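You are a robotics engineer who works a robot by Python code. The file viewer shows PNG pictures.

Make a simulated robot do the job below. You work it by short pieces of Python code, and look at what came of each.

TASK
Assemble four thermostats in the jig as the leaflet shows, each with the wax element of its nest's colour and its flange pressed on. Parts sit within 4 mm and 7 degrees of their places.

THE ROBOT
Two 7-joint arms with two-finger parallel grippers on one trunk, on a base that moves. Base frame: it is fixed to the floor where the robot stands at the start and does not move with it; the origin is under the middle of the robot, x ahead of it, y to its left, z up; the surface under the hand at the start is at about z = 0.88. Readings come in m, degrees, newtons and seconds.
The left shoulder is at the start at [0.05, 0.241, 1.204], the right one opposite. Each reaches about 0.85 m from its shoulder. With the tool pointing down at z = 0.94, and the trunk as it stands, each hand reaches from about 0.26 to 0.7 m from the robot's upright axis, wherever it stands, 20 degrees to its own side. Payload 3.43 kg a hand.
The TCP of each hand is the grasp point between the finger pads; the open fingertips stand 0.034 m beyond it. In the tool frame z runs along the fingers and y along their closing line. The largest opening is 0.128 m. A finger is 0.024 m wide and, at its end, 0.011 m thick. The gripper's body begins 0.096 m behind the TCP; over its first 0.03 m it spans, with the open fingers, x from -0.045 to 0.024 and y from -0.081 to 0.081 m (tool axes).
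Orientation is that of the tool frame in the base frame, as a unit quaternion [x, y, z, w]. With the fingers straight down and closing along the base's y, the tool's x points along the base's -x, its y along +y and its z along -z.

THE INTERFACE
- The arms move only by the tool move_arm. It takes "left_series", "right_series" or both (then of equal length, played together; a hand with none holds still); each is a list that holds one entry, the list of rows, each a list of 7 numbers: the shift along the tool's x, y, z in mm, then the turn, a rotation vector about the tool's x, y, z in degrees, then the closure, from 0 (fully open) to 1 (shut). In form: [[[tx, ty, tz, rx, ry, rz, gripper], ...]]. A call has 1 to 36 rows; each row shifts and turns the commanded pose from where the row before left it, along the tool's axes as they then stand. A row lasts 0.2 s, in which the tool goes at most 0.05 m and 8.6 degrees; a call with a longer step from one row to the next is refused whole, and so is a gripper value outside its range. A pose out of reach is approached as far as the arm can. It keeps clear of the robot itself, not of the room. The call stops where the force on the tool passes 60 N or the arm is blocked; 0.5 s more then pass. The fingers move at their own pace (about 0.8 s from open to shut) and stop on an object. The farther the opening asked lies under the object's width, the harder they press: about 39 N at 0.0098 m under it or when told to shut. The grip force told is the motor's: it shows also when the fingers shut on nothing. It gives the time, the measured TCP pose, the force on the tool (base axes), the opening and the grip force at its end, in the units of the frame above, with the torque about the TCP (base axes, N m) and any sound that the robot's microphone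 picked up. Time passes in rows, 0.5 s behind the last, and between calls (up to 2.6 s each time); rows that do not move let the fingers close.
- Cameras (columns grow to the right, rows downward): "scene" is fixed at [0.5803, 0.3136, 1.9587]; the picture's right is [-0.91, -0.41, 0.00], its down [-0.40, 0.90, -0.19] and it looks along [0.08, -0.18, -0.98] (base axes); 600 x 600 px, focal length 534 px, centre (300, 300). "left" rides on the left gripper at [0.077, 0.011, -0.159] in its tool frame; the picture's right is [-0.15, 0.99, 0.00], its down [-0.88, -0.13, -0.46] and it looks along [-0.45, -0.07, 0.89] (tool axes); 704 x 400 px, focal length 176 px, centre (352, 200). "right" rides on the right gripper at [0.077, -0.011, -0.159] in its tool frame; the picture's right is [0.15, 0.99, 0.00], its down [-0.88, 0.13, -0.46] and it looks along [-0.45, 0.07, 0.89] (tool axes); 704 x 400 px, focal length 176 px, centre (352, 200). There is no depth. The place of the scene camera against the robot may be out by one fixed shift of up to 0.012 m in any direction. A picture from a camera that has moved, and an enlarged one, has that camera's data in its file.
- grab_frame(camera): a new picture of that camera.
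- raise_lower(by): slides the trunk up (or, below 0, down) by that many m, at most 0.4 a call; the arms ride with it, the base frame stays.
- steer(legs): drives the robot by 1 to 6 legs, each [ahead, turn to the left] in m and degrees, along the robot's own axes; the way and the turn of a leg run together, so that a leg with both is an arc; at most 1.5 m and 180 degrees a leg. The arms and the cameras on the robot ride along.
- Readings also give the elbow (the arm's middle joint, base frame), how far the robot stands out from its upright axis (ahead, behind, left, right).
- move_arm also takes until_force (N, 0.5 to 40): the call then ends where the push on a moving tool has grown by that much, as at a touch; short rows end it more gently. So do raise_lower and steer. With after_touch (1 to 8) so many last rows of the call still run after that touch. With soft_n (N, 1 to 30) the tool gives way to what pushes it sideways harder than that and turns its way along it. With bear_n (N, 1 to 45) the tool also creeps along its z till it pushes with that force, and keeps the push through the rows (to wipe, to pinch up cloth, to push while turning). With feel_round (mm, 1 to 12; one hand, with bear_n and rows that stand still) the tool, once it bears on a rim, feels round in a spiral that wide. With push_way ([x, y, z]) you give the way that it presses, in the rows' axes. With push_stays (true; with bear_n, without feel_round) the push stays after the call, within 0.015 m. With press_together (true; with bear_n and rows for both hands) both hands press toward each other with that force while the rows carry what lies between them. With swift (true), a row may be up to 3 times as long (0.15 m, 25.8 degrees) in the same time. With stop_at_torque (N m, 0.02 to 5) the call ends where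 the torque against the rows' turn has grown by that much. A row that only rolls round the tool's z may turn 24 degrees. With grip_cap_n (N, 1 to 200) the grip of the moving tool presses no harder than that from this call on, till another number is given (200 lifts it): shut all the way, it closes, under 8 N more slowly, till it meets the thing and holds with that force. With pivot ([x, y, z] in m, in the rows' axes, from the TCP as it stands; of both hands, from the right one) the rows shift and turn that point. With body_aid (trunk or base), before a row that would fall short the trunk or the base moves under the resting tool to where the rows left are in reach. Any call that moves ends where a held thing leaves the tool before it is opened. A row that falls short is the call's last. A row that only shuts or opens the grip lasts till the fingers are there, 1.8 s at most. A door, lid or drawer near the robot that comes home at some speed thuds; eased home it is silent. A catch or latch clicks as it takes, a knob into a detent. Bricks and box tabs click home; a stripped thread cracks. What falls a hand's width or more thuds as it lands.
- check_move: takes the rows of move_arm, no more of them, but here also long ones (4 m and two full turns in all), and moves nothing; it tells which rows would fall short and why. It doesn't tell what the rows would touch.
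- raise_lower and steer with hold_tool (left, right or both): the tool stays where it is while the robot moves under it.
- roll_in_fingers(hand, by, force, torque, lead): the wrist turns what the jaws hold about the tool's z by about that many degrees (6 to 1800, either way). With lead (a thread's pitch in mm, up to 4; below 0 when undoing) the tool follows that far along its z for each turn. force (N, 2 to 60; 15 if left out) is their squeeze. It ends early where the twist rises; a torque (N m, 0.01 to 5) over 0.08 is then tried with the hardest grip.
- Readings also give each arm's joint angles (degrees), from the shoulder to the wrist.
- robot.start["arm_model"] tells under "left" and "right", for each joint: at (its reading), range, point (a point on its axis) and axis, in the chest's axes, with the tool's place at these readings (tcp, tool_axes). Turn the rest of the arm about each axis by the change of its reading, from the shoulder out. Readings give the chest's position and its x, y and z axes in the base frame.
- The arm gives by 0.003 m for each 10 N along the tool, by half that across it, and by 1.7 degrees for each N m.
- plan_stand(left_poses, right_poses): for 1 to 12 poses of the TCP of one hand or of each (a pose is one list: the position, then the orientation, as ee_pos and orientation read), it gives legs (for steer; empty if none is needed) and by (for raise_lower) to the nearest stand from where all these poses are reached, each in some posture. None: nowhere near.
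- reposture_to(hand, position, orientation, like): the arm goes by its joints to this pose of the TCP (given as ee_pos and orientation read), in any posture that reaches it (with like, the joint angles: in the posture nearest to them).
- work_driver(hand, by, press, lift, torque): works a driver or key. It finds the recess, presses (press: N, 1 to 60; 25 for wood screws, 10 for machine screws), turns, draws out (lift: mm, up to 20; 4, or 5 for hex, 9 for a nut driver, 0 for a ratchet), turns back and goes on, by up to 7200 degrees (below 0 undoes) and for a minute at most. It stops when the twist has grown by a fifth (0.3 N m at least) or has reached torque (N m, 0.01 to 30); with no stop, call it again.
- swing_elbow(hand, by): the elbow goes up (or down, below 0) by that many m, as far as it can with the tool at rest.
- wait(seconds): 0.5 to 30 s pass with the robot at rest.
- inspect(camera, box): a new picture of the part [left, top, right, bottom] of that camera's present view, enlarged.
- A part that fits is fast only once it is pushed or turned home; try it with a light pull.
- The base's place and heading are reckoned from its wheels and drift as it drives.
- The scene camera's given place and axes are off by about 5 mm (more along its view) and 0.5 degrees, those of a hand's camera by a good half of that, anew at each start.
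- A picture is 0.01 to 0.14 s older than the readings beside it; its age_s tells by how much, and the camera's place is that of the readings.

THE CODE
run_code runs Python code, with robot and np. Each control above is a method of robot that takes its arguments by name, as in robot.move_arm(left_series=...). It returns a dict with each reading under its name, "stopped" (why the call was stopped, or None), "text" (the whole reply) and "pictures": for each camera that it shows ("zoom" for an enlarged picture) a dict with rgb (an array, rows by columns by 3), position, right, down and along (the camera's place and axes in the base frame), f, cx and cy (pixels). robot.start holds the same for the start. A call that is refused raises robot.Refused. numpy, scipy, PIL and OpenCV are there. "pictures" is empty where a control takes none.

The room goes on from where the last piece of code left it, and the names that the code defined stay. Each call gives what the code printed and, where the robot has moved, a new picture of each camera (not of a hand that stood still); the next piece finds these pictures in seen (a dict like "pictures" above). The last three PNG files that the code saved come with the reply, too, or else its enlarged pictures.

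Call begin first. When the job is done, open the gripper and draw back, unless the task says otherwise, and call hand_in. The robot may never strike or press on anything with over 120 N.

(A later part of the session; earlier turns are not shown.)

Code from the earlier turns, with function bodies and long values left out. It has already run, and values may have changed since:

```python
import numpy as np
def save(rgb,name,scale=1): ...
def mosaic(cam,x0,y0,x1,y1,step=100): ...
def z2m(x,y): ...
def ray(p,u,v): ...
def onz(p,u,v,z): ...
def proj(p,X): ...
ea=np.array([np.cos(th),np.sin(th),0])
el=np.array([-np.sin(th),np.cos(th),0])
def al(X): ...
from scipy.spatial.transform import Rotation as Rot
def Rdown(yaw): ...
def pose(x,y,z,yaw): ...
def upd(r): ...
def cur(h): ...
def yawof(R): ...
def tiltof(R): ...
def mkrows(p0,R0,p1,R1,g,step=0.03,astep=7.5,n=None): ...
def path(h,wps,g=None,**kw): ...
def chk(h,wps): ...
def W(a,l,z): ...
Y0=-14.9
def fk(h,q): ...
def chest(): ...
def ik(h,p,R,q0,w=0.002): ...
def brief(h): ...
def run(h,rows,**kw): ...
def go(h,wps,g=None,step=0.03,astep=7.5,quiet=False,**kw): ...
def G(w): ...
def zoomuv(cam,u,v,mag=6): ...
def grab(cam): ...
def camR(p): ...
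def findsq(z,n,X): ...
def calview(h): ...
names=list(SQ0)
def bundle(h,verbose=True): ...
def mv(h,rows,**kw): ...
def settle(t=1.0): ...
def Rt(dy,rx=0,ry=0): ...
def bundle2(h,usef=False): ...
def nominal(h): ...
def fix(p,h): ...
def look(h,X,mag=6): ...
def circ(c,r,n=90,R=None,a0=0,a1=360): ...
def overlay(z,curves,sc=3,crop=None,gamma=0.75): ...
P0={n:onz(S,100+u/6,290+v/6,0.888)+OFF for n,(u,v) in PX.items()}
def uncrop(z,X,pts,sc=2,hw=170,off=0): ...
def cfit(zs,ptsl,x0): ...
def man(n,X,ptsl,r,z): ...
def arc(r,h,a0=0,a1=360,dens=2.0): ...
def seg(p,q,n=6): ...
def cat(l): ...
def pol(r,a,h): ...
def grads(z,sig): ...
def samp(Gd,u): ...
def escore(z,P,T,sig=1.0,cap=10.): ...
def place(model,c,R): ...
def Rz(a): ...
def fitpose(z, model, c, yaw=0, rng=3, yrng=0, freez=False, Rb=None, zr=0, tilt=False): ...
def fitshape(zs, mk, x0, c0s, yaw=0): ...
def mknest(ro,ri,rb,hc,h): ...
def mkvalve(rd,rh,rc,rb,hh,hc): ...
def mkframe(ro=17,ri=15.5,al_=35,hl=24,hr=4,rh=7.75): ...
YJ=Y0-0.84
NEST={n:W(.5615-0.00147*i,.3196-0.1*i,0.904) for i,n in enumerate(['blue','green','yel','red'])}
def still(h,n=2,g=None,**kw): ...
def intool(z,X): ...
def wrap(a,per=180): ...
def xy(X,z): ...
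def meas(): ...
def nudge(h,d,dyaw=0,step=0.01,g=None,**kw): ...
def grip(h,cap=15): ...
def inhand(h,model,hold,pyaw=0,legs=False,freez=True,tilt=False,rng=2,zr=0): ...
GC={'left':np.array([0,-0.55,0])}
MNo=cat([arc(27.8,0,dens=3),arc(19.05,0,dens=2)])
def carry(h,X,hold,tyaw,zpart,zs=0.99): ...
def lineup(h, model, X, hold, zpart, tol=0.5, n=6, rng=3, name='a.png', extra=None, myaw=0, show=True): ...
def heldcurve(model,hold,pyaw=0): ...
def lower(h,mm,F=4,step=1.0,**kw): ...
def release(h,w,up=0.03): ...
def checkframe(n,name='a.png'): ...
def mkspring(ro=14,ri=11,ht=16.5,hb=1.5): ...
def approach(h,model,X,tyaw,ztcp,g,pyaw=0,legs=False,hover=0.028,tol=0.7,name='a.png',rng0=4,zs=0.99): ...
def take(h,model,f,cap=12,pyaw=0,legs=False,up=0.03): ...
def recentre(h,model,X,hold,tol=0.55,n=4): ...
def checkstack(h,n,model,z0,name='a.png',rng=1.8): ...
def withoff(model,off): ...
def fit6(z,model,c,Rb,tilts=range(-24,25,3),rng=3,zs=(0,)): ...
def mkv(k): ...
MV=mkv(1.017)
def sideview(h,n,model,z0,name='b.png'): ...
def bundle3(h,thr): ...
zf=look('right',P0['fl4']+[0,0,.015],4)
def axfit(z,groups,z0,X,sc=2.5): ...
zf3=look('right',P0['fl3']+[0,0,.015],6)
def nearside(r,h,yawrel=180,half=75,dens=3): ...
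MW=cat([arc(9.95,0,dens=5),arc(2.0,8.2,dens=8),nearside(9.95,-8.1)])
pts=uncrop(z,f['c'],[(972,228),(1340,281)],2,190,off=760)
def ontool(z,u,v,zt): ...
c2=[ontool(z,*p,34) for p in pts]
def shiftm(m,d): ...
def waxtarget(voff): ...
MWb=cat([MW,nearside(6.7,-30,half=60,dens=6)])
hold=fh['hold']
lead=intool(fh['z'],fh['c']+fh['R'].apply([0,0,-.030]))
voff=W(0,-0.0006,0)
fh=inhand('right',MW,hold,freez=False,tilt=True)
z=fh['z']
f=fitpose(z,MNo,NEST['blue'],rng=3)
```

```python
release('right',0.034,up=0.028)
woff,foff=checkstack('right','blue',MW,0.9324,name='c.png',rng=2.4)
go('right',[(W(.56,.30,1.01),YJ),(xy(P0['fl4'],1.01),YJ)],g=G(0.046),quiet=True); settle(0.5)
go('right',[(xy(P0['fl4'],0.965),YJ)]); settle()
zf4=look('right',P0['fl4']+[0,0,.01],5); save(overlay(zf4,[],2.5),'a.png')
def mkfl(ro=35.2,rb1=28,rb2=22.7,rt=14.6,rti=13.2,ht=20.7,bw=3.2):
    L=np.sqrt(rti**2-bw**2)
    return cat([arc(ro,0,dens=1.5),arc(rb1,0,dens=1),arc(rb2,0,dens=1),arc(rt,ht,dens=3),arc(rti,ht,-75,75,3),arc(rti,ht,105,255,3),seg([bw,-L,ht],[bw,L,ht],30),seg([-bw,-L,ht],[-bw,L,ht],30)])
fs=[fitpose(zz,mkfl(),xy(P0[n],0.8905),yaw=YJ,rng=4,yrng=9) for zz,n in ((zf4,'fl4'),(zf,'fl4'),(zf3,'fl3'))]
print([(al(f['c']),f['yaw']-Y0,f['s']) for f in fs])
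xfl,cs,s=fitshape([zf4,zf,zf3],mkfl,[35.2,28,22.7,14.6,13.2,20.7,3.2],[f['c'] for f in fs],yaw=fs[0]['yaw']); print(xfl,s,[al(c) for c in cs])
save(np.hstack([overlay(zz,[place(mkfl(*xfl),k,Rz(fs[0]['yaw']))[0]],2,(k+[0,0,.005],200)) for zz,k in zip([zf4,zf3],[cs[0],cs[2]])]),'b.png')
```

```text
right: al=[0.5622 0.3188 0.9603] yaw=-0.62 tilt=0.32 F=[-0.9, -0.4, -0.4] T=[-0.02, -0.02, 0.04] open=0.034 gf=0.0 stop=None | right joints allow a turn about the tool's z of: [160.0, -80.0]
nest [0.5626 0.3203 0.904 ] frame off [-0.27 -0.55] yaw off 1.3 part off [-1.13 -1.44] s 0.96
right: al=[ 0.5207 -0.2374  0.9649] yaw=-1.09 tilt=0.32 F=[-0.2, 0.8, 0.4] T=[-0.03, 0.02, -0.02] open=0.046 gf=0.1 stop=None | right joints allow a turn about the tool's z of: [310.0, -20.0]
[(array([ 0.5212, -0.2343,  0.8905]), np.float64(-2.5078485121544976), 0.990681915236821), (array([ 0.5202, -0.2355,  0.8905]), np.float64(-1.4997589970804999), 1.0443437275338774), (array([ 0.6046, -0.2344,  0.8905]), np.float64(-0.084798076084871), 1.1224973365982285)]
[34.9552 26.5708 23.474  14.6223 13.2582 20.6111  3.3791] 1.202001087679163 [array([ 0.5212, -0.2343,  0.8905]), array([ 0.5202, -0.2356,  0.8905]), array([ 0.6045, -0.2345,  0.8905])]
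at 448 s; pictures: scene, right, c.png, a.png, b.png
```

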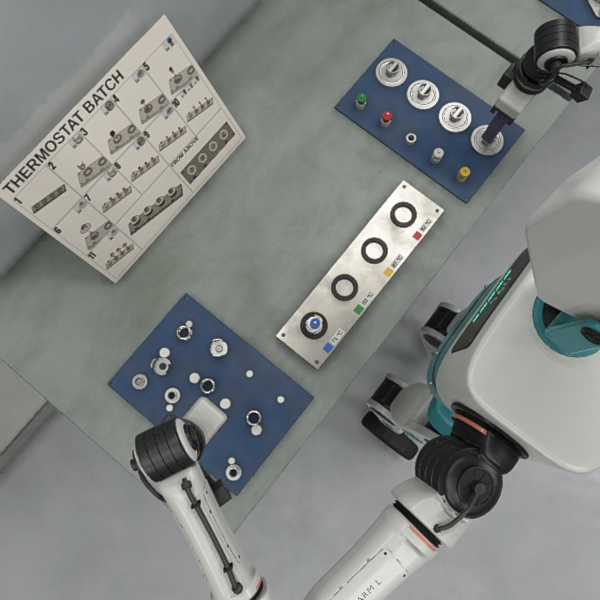

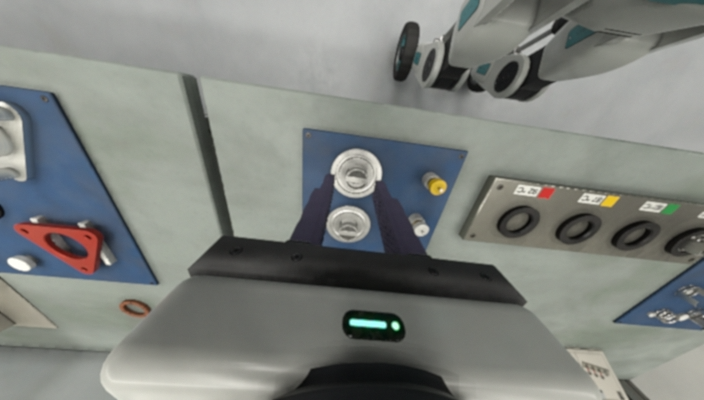

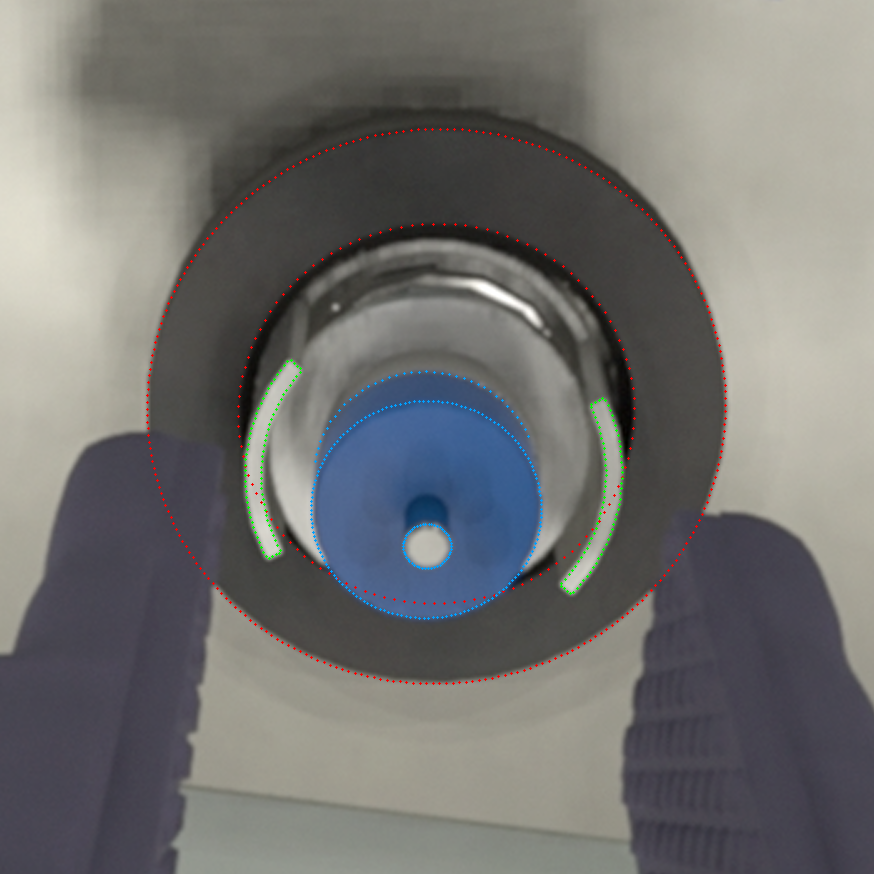

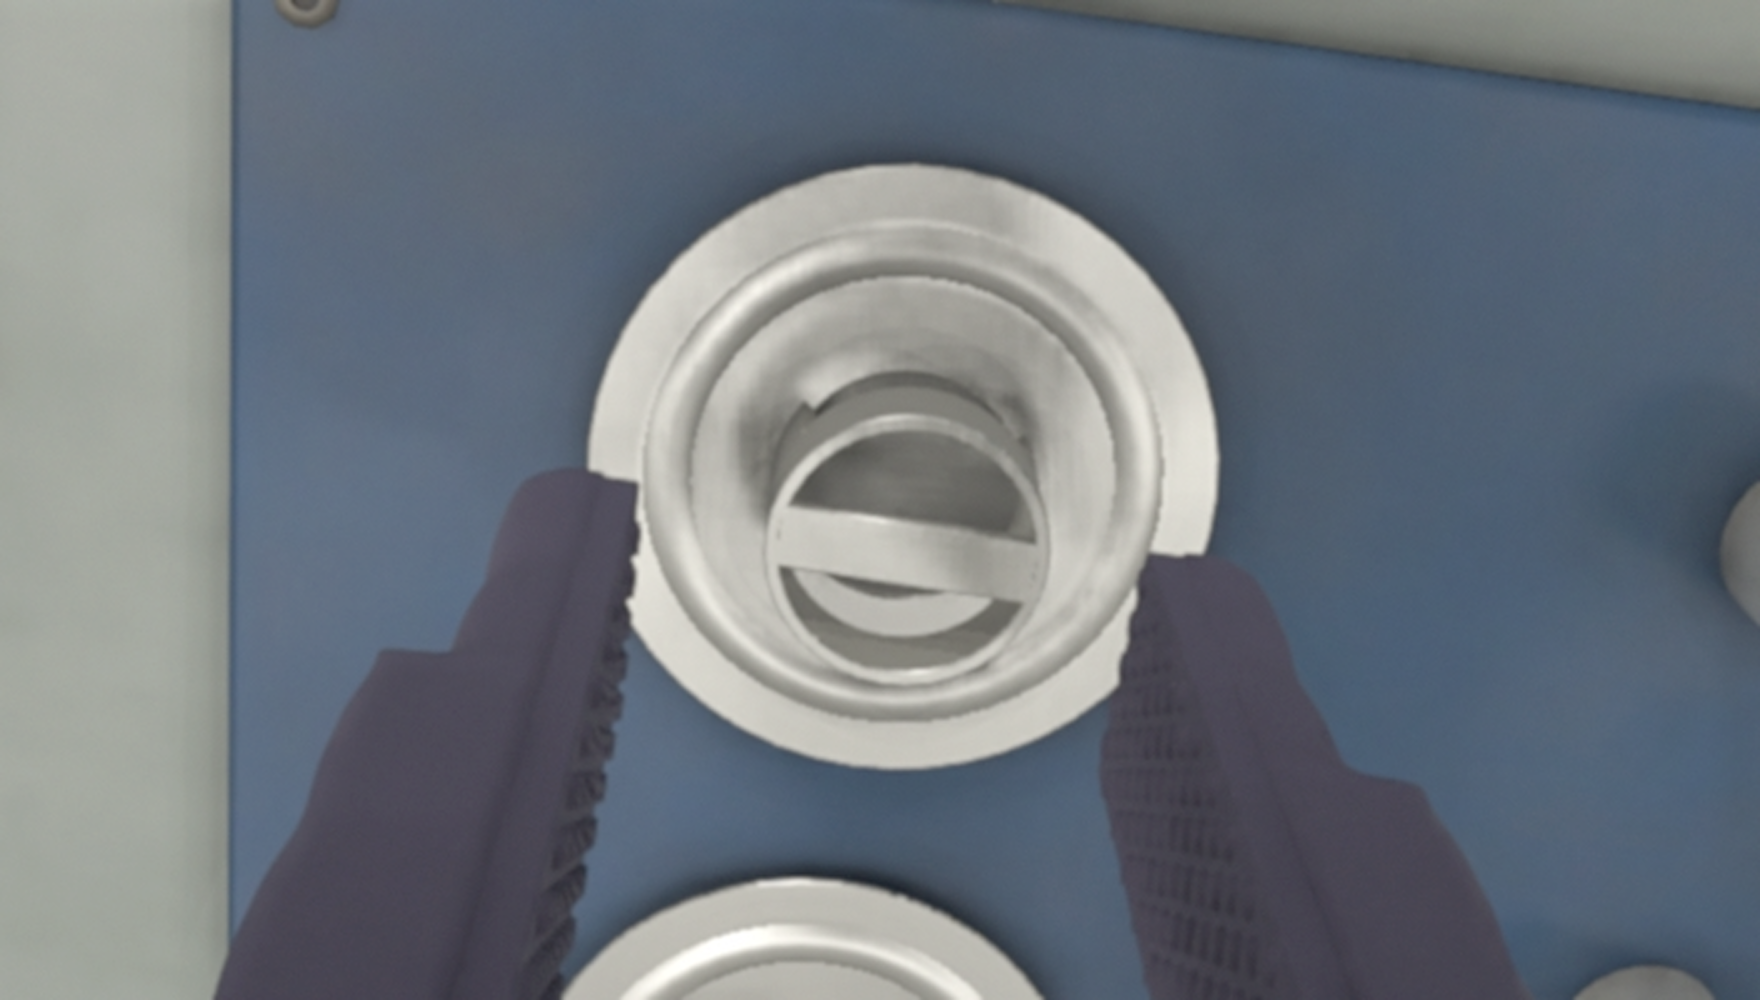

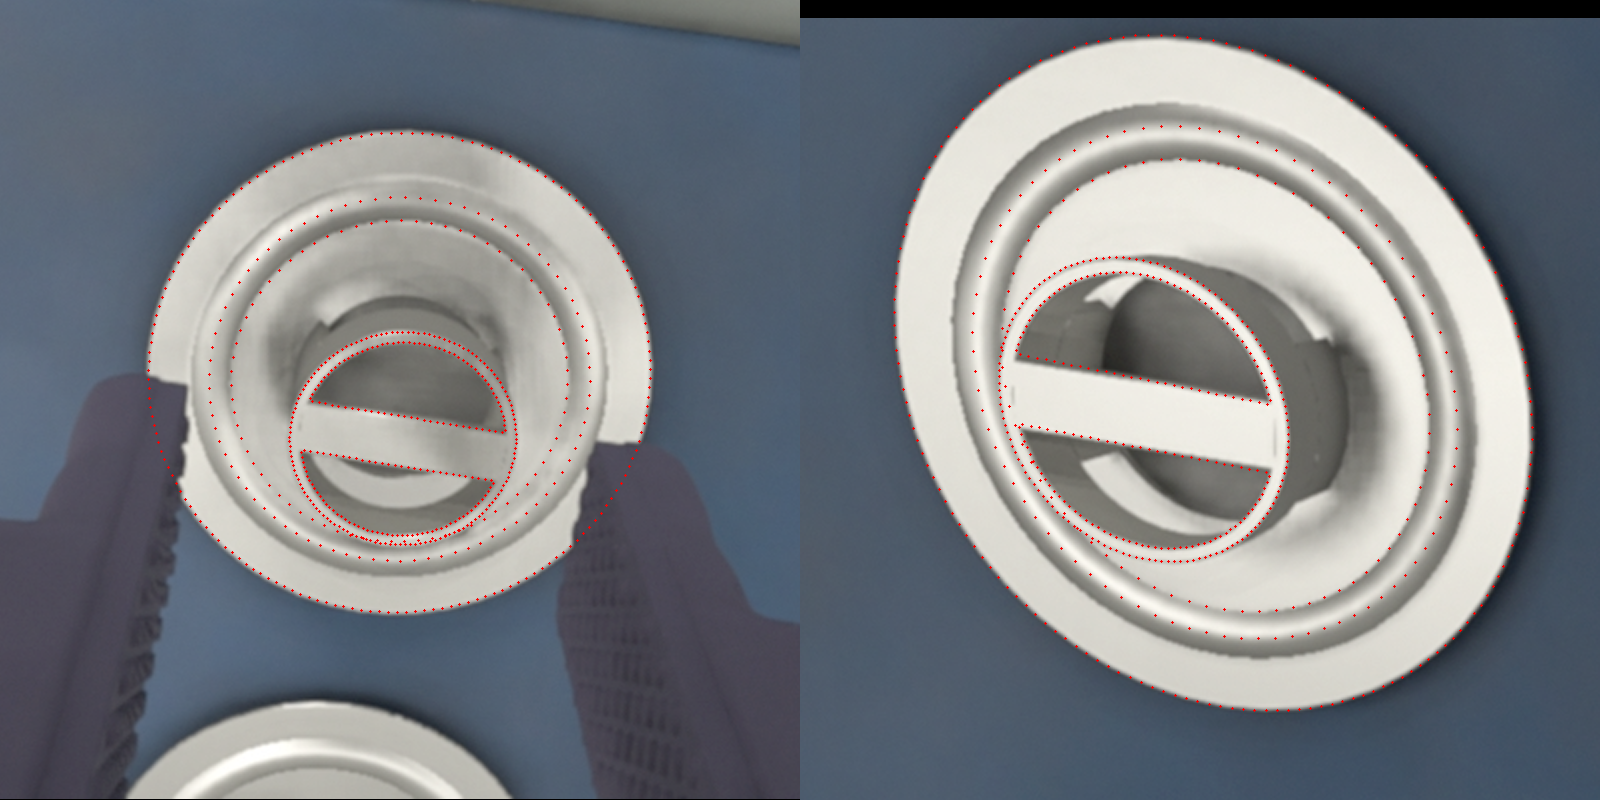

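```python
MFL=mkfl(34.95,29,23.5,14.6,13.25,20.6,3.35)
f=approach('right',MFL,W(.5212,-.2343,.8912),YJ-1.5,0.931,G(0.040),pyaw=YJ-1.5,hover=0.027,zs=0.965,tol=0.8)
lower('right',10,F=2,step=0.6)
z=look('right',f['c']); f=fitpose(z,MFL,f['c'],yaw=YJ-1.5,rng=2,yrng=6); f['z']=z; f2=fitpose(z,MFL,f['c'],yaw=f['yaw'],rng=1,freez=True); print(intool(z,f['c']),intool(z,f2['c']),f['yaw']-yawof(z['toolR']))
save(overlay(z,[f['P']],2.5),'a.png')
```

```text
part [ 0.5195 -0.2343  0.8912] yaw -2.3 s 0.92 err [-2.72 -1.18  1.45] eyaw -0.2 tilt 0.40
part [ 0.5204 -0.2344  0.8912] yaw -2.3 s 1.00 err [ 0.81  0.11 -0.3 ] eyaw -0.2 tilt 0.44
part [ 0.52   -0.2353  0.8912] yaw -2.3 s 0.81 err [-0.4  -0.37 -0.04] eyaw -0.2 tilt 0.39
right: al=[ 0.5202 -0.2348  0.924 ] yaw=-2.12 tilt=0.36 F=[-0.6, -0.4, -0.2] T=[-0.01, -0.02, 0.02] open=0.0409 gf=0.1 stop=stopped in row 12 (right hand): the force on the tool changed by as much as was asked; the commanded pose now lies on the row's line, as far along as the tool got | right joints allow a turn about the tool's z of: [310.0, -30.0] / stopped in row 12 (right hand): the force on the tool changed by as much as was asked; the commanded pose now lies on the row's line, as far along as the tool got
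  then [ 0.5202 -0.2348  0.924 ] [-0.2, 0.0, -0.1]
[ 0.75   -0.2667 32.302 ] [ 0.1313 -0.1305 33.8676] -1.0485317337744817
at 459 s; pictures: scene, right, a.png
```

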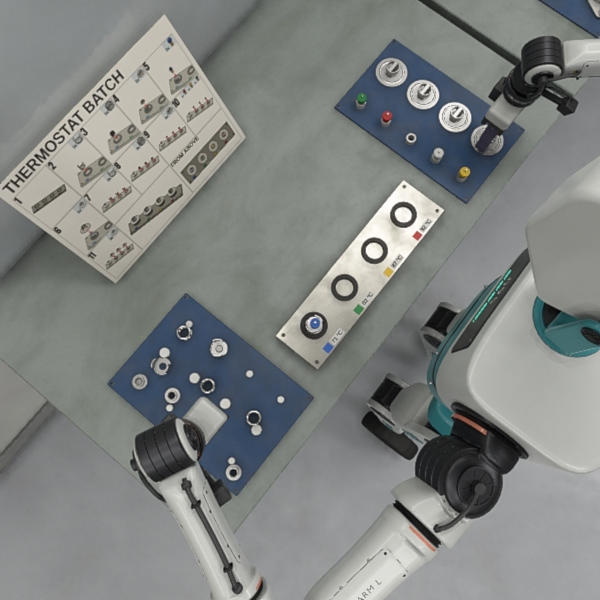

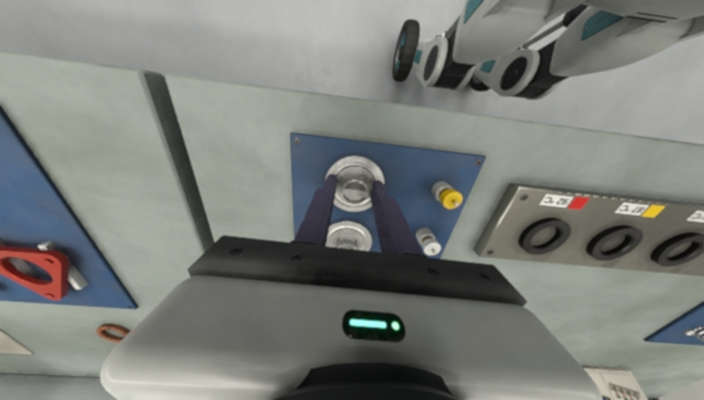

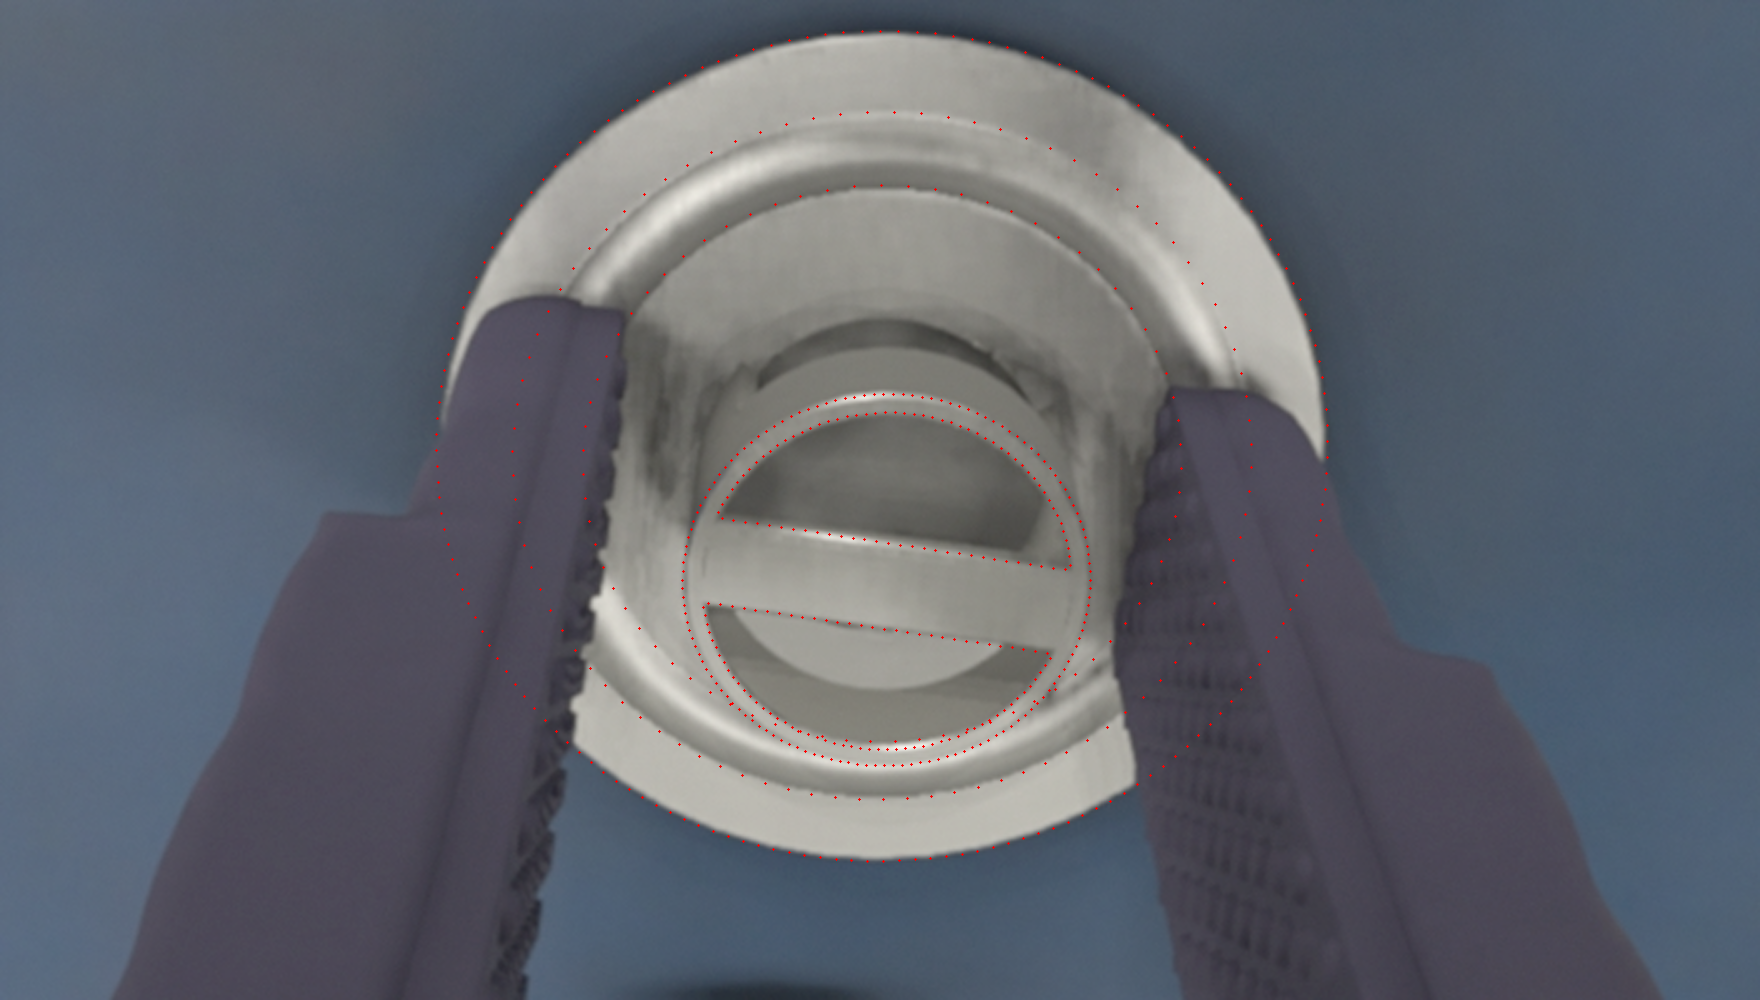

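```python
f['c']=f2['c']
hold=take('right',MFL,f,cap=35,pyaw=-1,legs=True,up=0.04)
z=look('right',W(.52,-.235,.888)); save(overlay(z,[],2),'b.png')
p,R=cur('right')
Rt60=Rot.from_rotvec(ea*np.radians(65))*Rdown(YJ)
print(Rt60.apply([0,0,1])@el, chk('right',[(xy(p,1.02),R),(W(.58,.1,1.02),YJ),(W(.58,.25,1.05),Rt60)]))
```

```text
right: al=[ 0.5202 -0.2348  0.9241] yaw=-2.59 tilt=0.36 F=[-0.3, 0.0, -1.2] T=[-0.03, -0.01, -0.02] open=0.0285 gf=34.6 stop=None | right joints allow a turn about the tool's z of: [310.0, -30.0]
right: al=[ 0.5186 -0.235   0.964 ] yaw=-2.59 tilt=0.36 F=[1.1, -0.1, -0.1] T=[-0.03, -0.02, 0.02] open=0.0285 gf=34.7 stop=None
in hand [ 0.13 -0.52 33.87] yaw -1.0 tilt [0. 0.] s 0.67
in hand [ 0.02 -0.51 33.94] yaw -1.0 tilt [ 0.2 -0.6] s 0.68
0.9063077870366498 every row is in reach
at 465 s; pictures: scene, right, b.png
```

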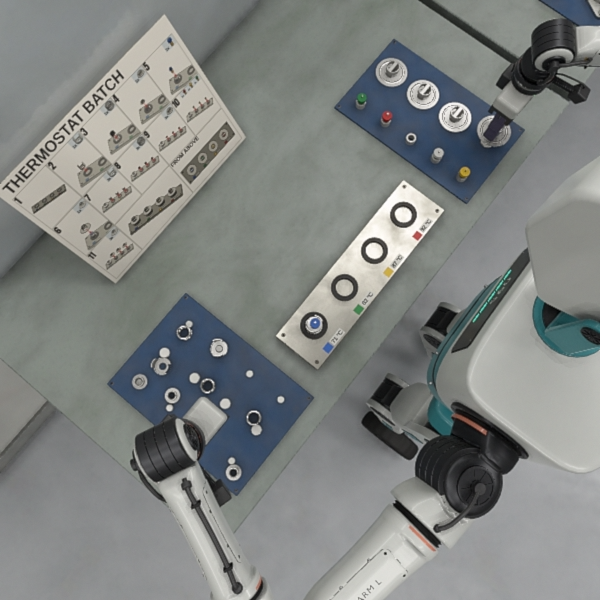

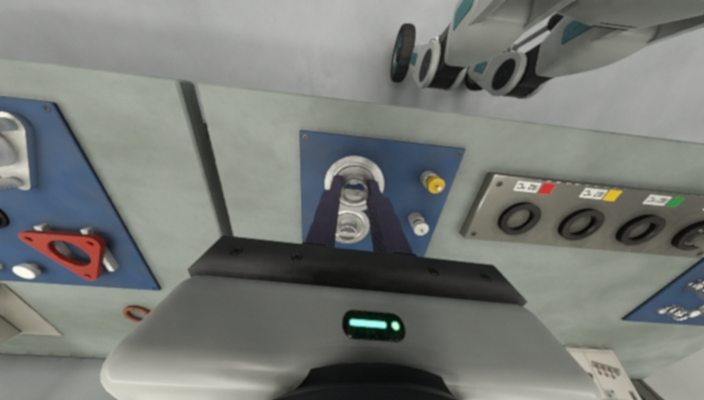

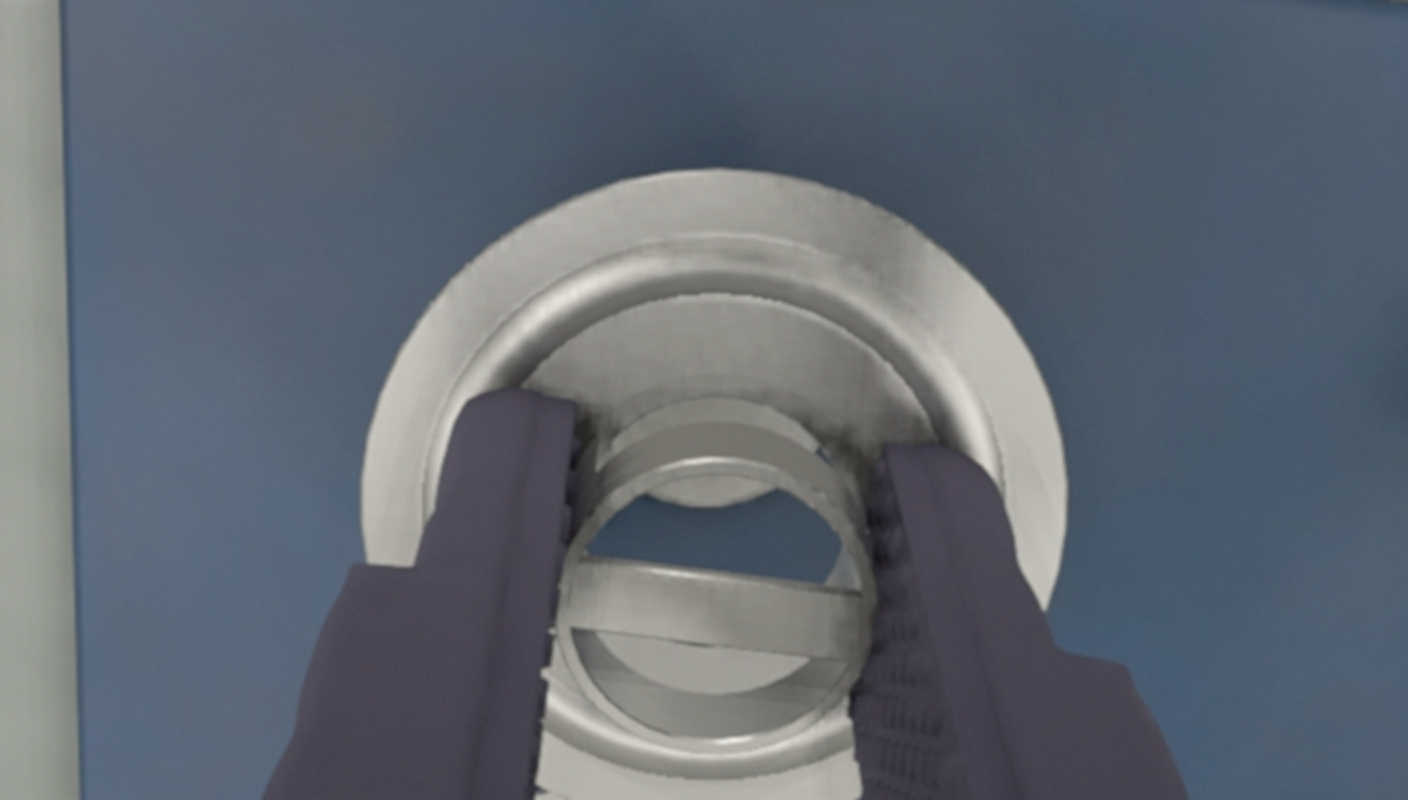

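```python
p,R=cur('right')
go('right',[(xy(p,1.03),R),(W(.58,.1,1.04),YJ),(W(.60,.31,1.05),Rt60)],step=0.025,astep=6); settle()
p,R=cur('right'); X=p+R.apply([0,0,.036])
z=look('left',X,5); save(overlay(z,[],2.7),'a.png'); zund=z; Rund=R; Xund=X
z=look('left',P0['fl4'],6); 
z=zoomuv('scene',487,138); save(z['rgb'],'b.png')
```

```text
right: al=[0.6012 0.3116 1.0478] yaw=-1.94 tilt=64.84 F=[1.1, 0.0, 0.5] T=[0.03, -0.01, 0.0] open=0.0285 gf=33.9 stop=None | right joints allow a turn about the tool's z of: [280.0, -60.0]
at 472 s; pictures: scene, right, a.png, b.png
```

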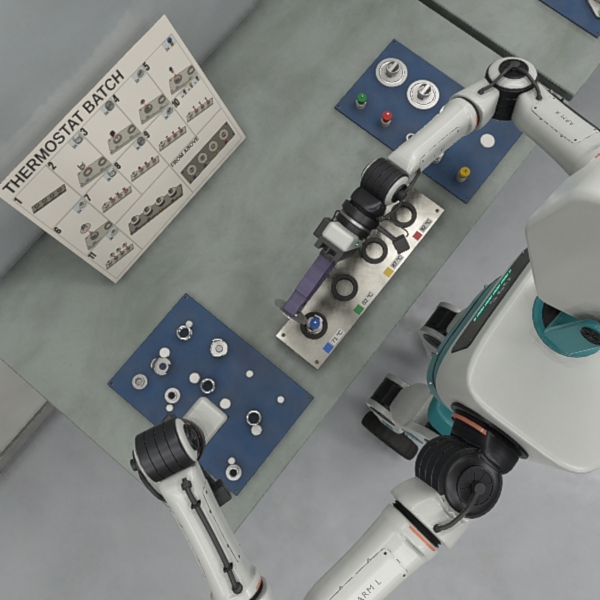

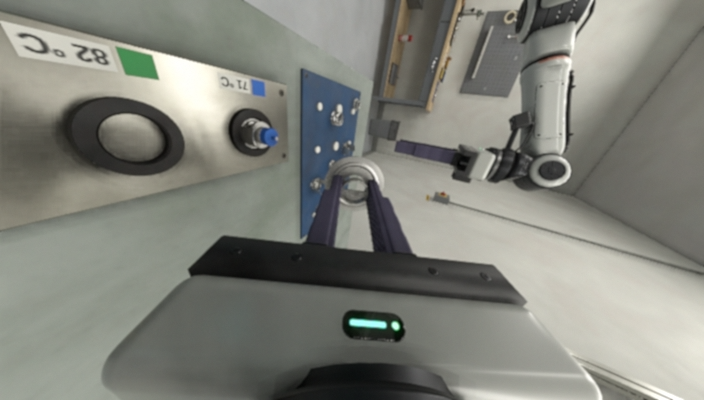

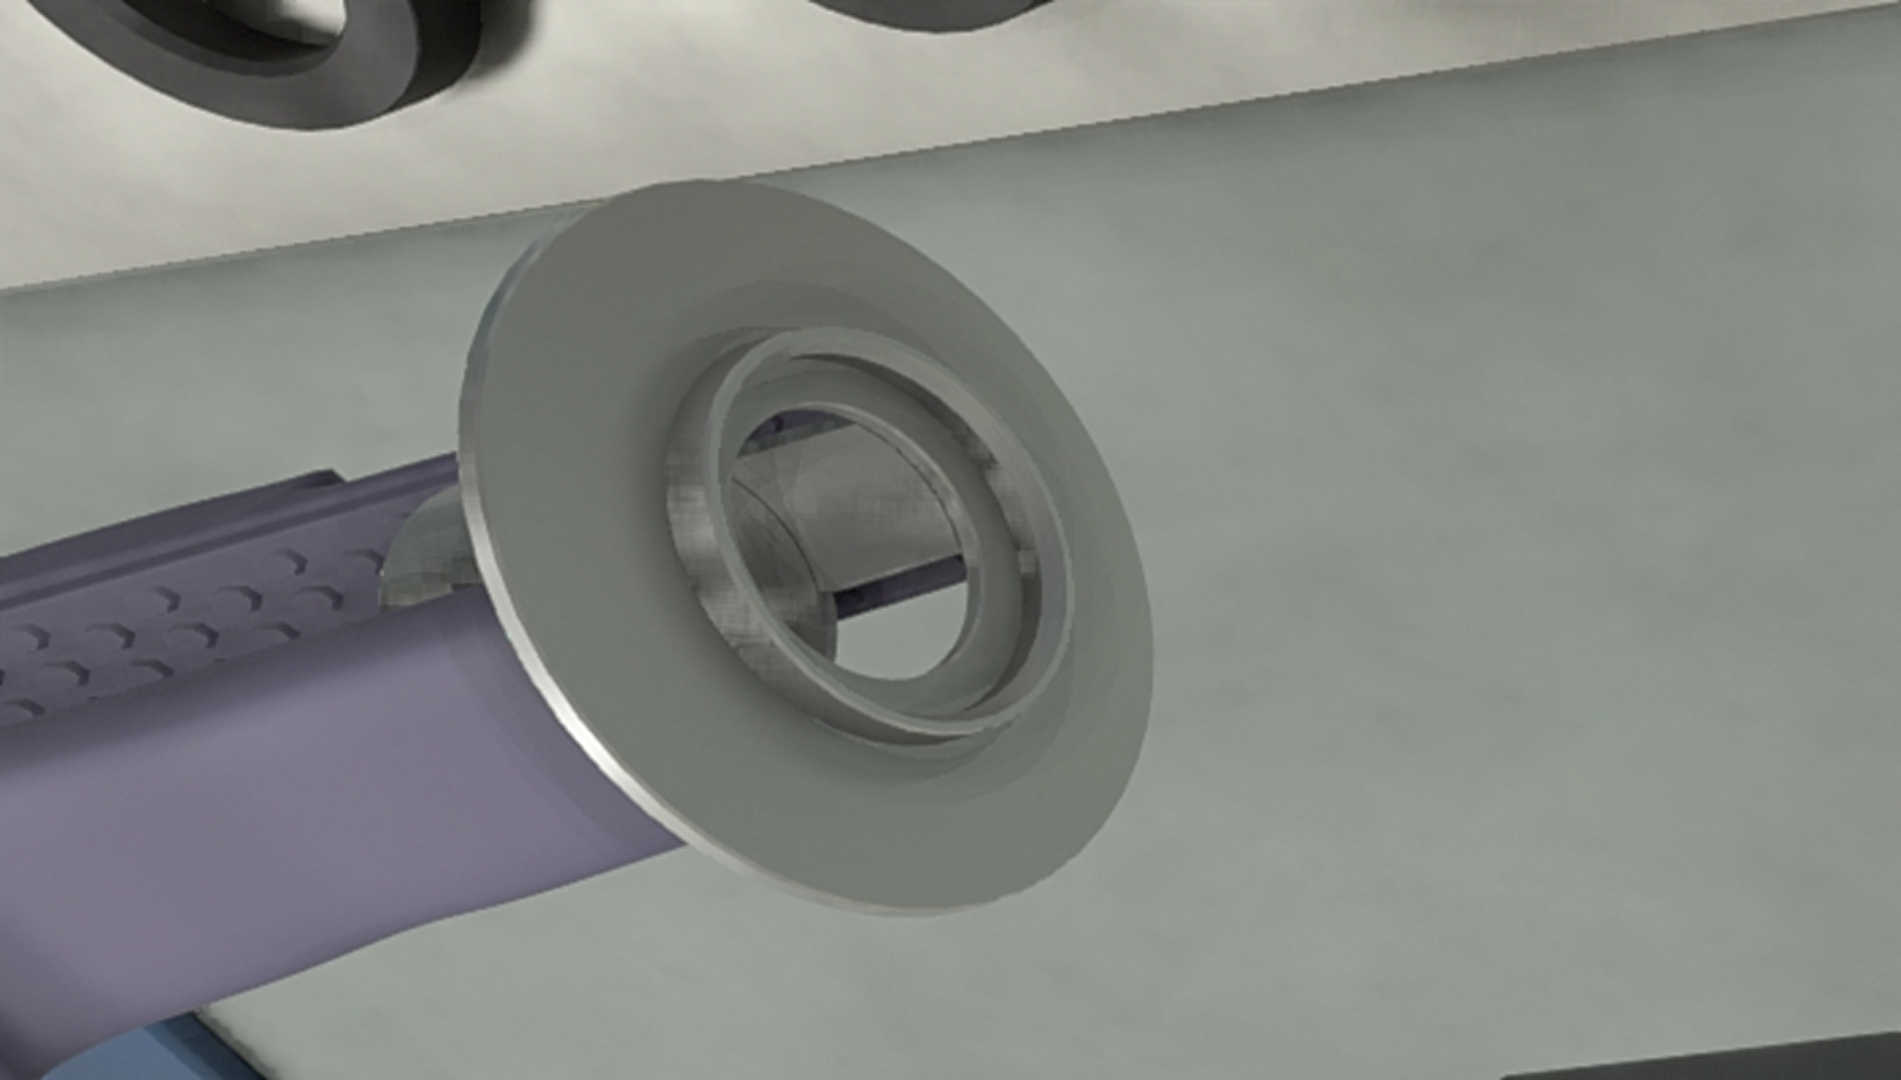

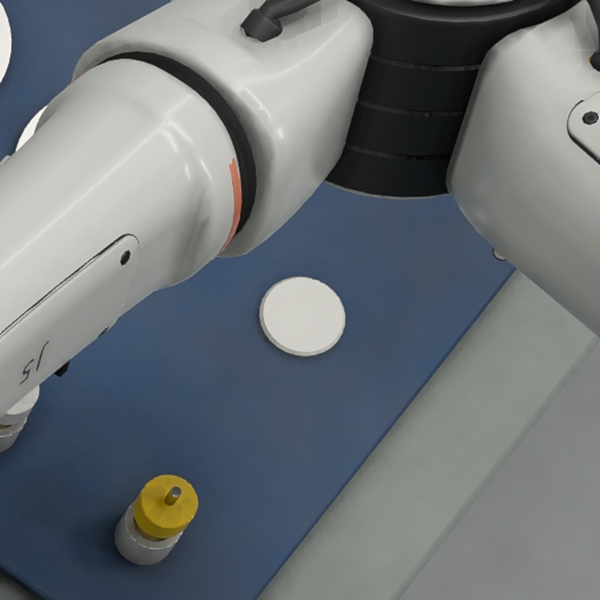

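```python
go('right',[(W(.58,.15,1.05),YJ)],step=0.025,astep=6); settle(0.5)
def sqmodel(s=8.9): return cat([seg([-s,-s,0],[s,-s,0],24),seg([s,-s,0],[s,s,0],24),seg([s,s,0],[-s,s,0],24),seg([-s,s,0],[-s,-s,0],24)])
RJ=Rz(YJ+0.2)
res=[]
for (a,l,zt) in [(.60,.27,1.0),(.62,.17,0.99),(.62,.07,0.99)]:
    go('right',[(W(a,l,zt),YJ)],quiet=True); settle()
    for n in names:
        if abs(al(NEST[n])[1]-l)>0.07: continue
        z=look('right',NEST[n]+W(-.02,.005,-.004),3.5)
        fn=fitpose(z,MNo,NEST[n],rng=4); fq=fitpose(z,sqmodel(),fn['c']+W(-.0493,.018,-.0079),yaw=YJ,rng=3,yrng=3)
        d=RJ.inv().apply(fq['c']-fn['c'])*1000; res.append(d); print(n,al(fn['c']),d.round(2),'%.2f %.2f'%(fn['s'],fq['s']),fq['yaw']-Y0)
        if n=='blue': save(overlay(z,[fn['P'],fq['P']],2.5),'a.png')
```

```text
right: al=[0.5791 0.1503 1.0509] yaw=-0.73 tilt=0.41 F=[-1.1, 0.5, -0.9] T=[0.01, 0.0, 0.01] open=0.0285 gf=34.3 stop=None | right joints allow a turn about the tool's z of: [310.0, -80.0]
blue [0.5644 0.3202 0.904 ] [-51.53  16.85  -7.9 ] 1.25 1.16 -0.565475687087714
green [0.5636 0.2202 0.904 ] [-51.46  16.63  -7.9 ] 1.04 0.79 -0.2591449687504177
green [0.5629 0.2185 0.904 ] [-51.31  16.89  -7.9 ] 1.21 1.17 -0.6954739809930786
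yel [0.5621 0.1189 0.904 ] [-51.52  16.7   -7.9 ] 1.14 0.82 -0.6614518883854625
yel [0.5616 0.121  0.904 ] [-51.83  16.96  -7.9 ] 1.30 0.89 -0.07107274916449136
red [0.5609 0.0207 0.904 ] [-51.63  16.84  -7.9 ] 1.10 0.98 -0.34493376970787715
at 482 s; pictures: scene, right, a.png
```

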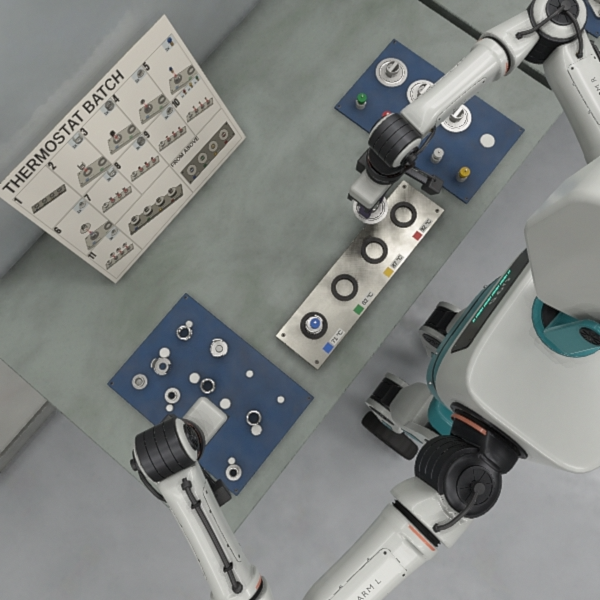

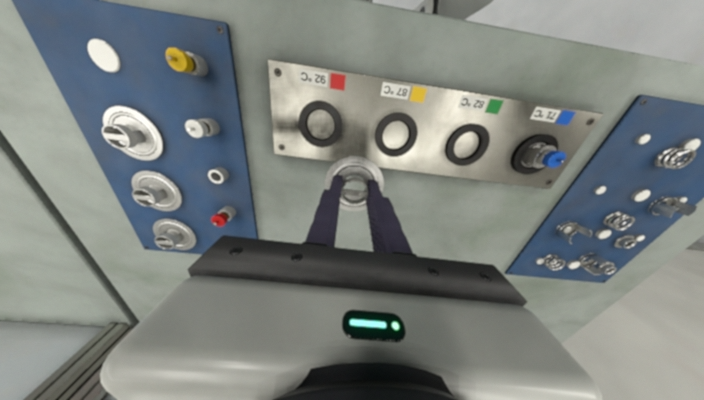

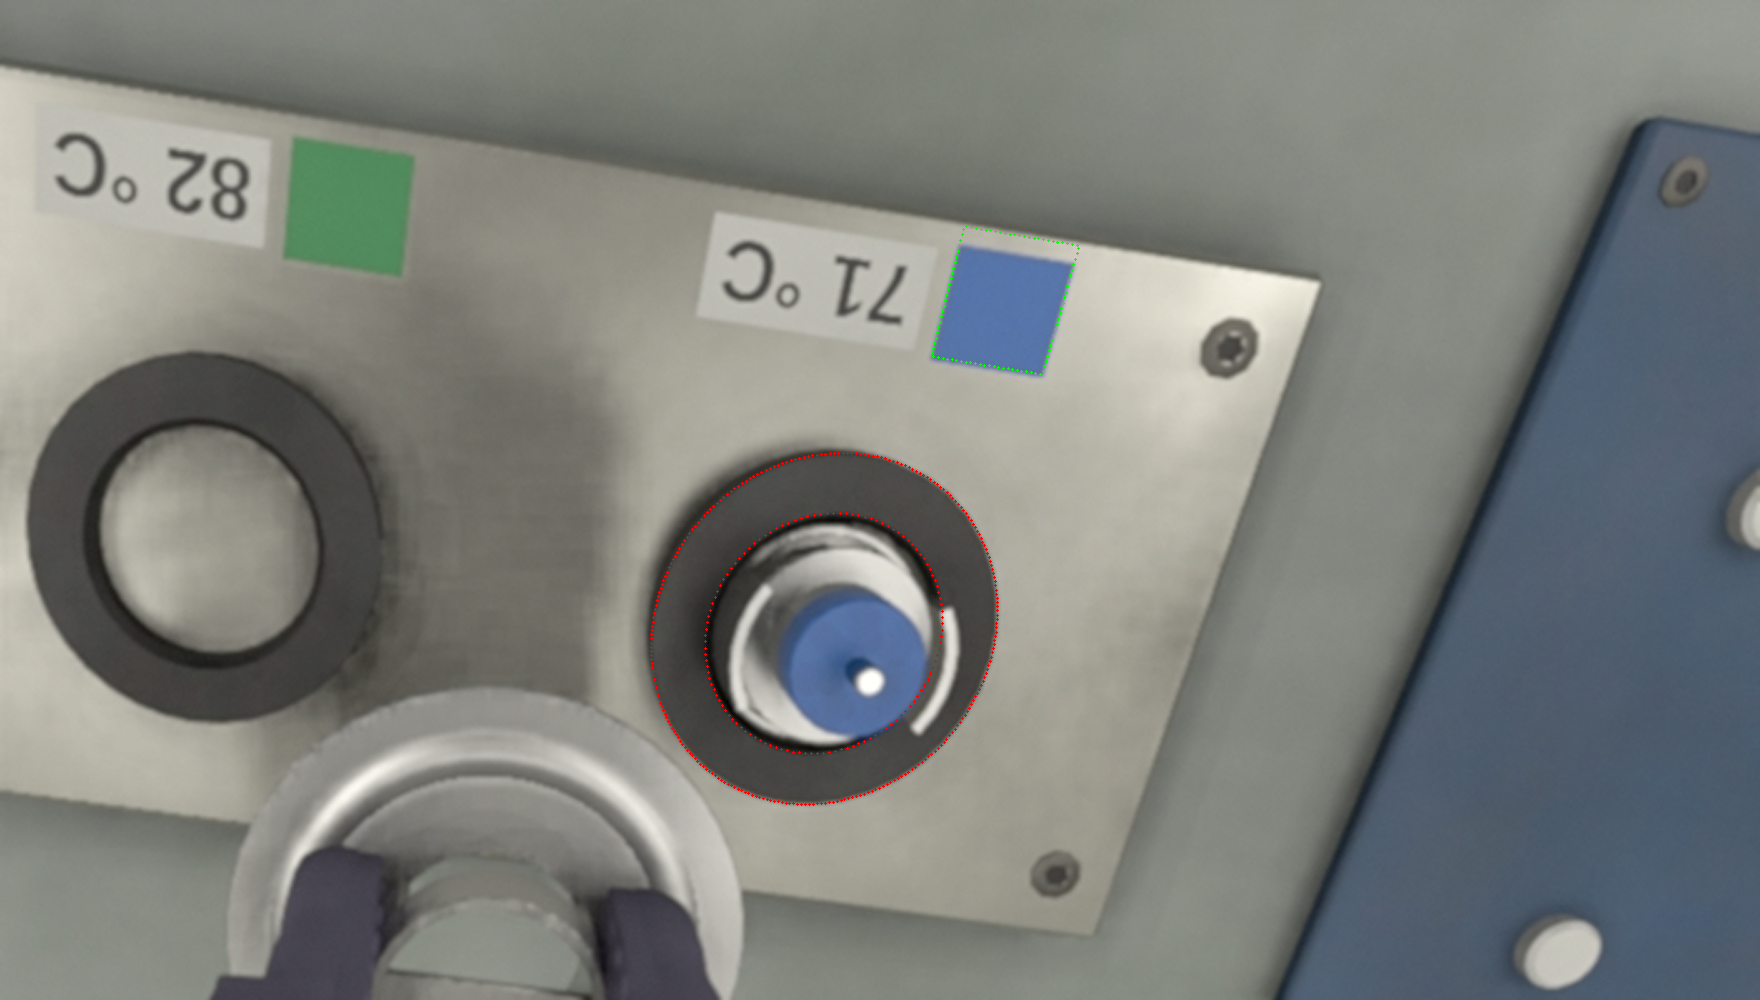

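```python
def sqmodel(s=7.7,t=8.9): return cat([seg([-s,-t,0],[s,-t,0],24),seg([s,-t,0],[s,t,0],24),seg([s,t,0],[-s,t,0],24),seg([-s,t,0],[-s,-t,0],24)])
res=[];zz=[];cc=[]
for (a,l,zt) in [(.62,.07,0.99),(.62,.17,0.99),(.61,.27,1.0)]:
    go('right',[(W(a,l,zt),YJ)],quiet=True); settle()
    for n in names:
        if abs(al(NEST[n])[1]-l)>0.07: continue
        z=look('right',NEST[n]+W(-.02,.005,-.004),3.5)
        fn=fitpose(z,MNo,NEST[n],rng=4); fq=fitpose(z,sqmodel(),fn['c']+W(-.0503,.0173,-.0079),yaw=YJ+.3,rng=2)
        x,c,s=fitshape([z],sqmodel,[7.7,8.9],[fq['c']],yaw=YJ+.3)
        d=RJ.inv().apply(c[0]-fn['c'])*1000; res.append(np.r_[d,x]); print(n,al(fn['c']),d.round(2),x,'%.2f %.2f'%(fn['s'],s))
SQ=np.median(res,0); print(SQ)
MSQ=shiftm(sqmodel(*SQ[3:]),SQ[:3]/1000)   # in jig axes, origin: ring top centre
save(overlay(z,[fn['P'],place(MSQ,fn['c'],RJ)[0]],2.5),'a.png')
woff,foff=checkstack('right','blue',MW,0.9324,name='c.png',rng=2.4)
```

```text
yel [0.5621 0.1189 0.904 ] [-50.19  17.04  -7.9 ] [7.8485 8.8059] 1.33 0.96
red [0.5613 0.0187 0.904 ] [-50.2   16.89  -7.9 ] [7.8822 8.8495] 1.12 1.22
green [0.5632 0.2192 0.904 ] [-50.    16.87  -7.9 ] [7.8452 8.8361] 1.24 1.45
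yel [0.5625 0.1195 0.904 ] [-50.07  16.62  -7.9 ] [7.8831 8.8594] 1.10 0.91
blue [0.5633 0.3204 0.904 ] [-50.05  16.95  -7.9 ] [7.8461 8.8469] 1.26 1.33
green [0.5625 0.2206 0.904 ] [-50.    16.62  -7.9 ] [7.9152 8.8909] 1.07 0.96
[-50.0586  16.8842  -7.9      7.8654   8.8482]
nest [0.5634 0.3205 0.904 ] frame off [-0.03 -0.66] yaw off 1.3 part off [-1.07 -1.44] s 1.04
at 488 s; pictures: scene, right, a.png, c.png
```

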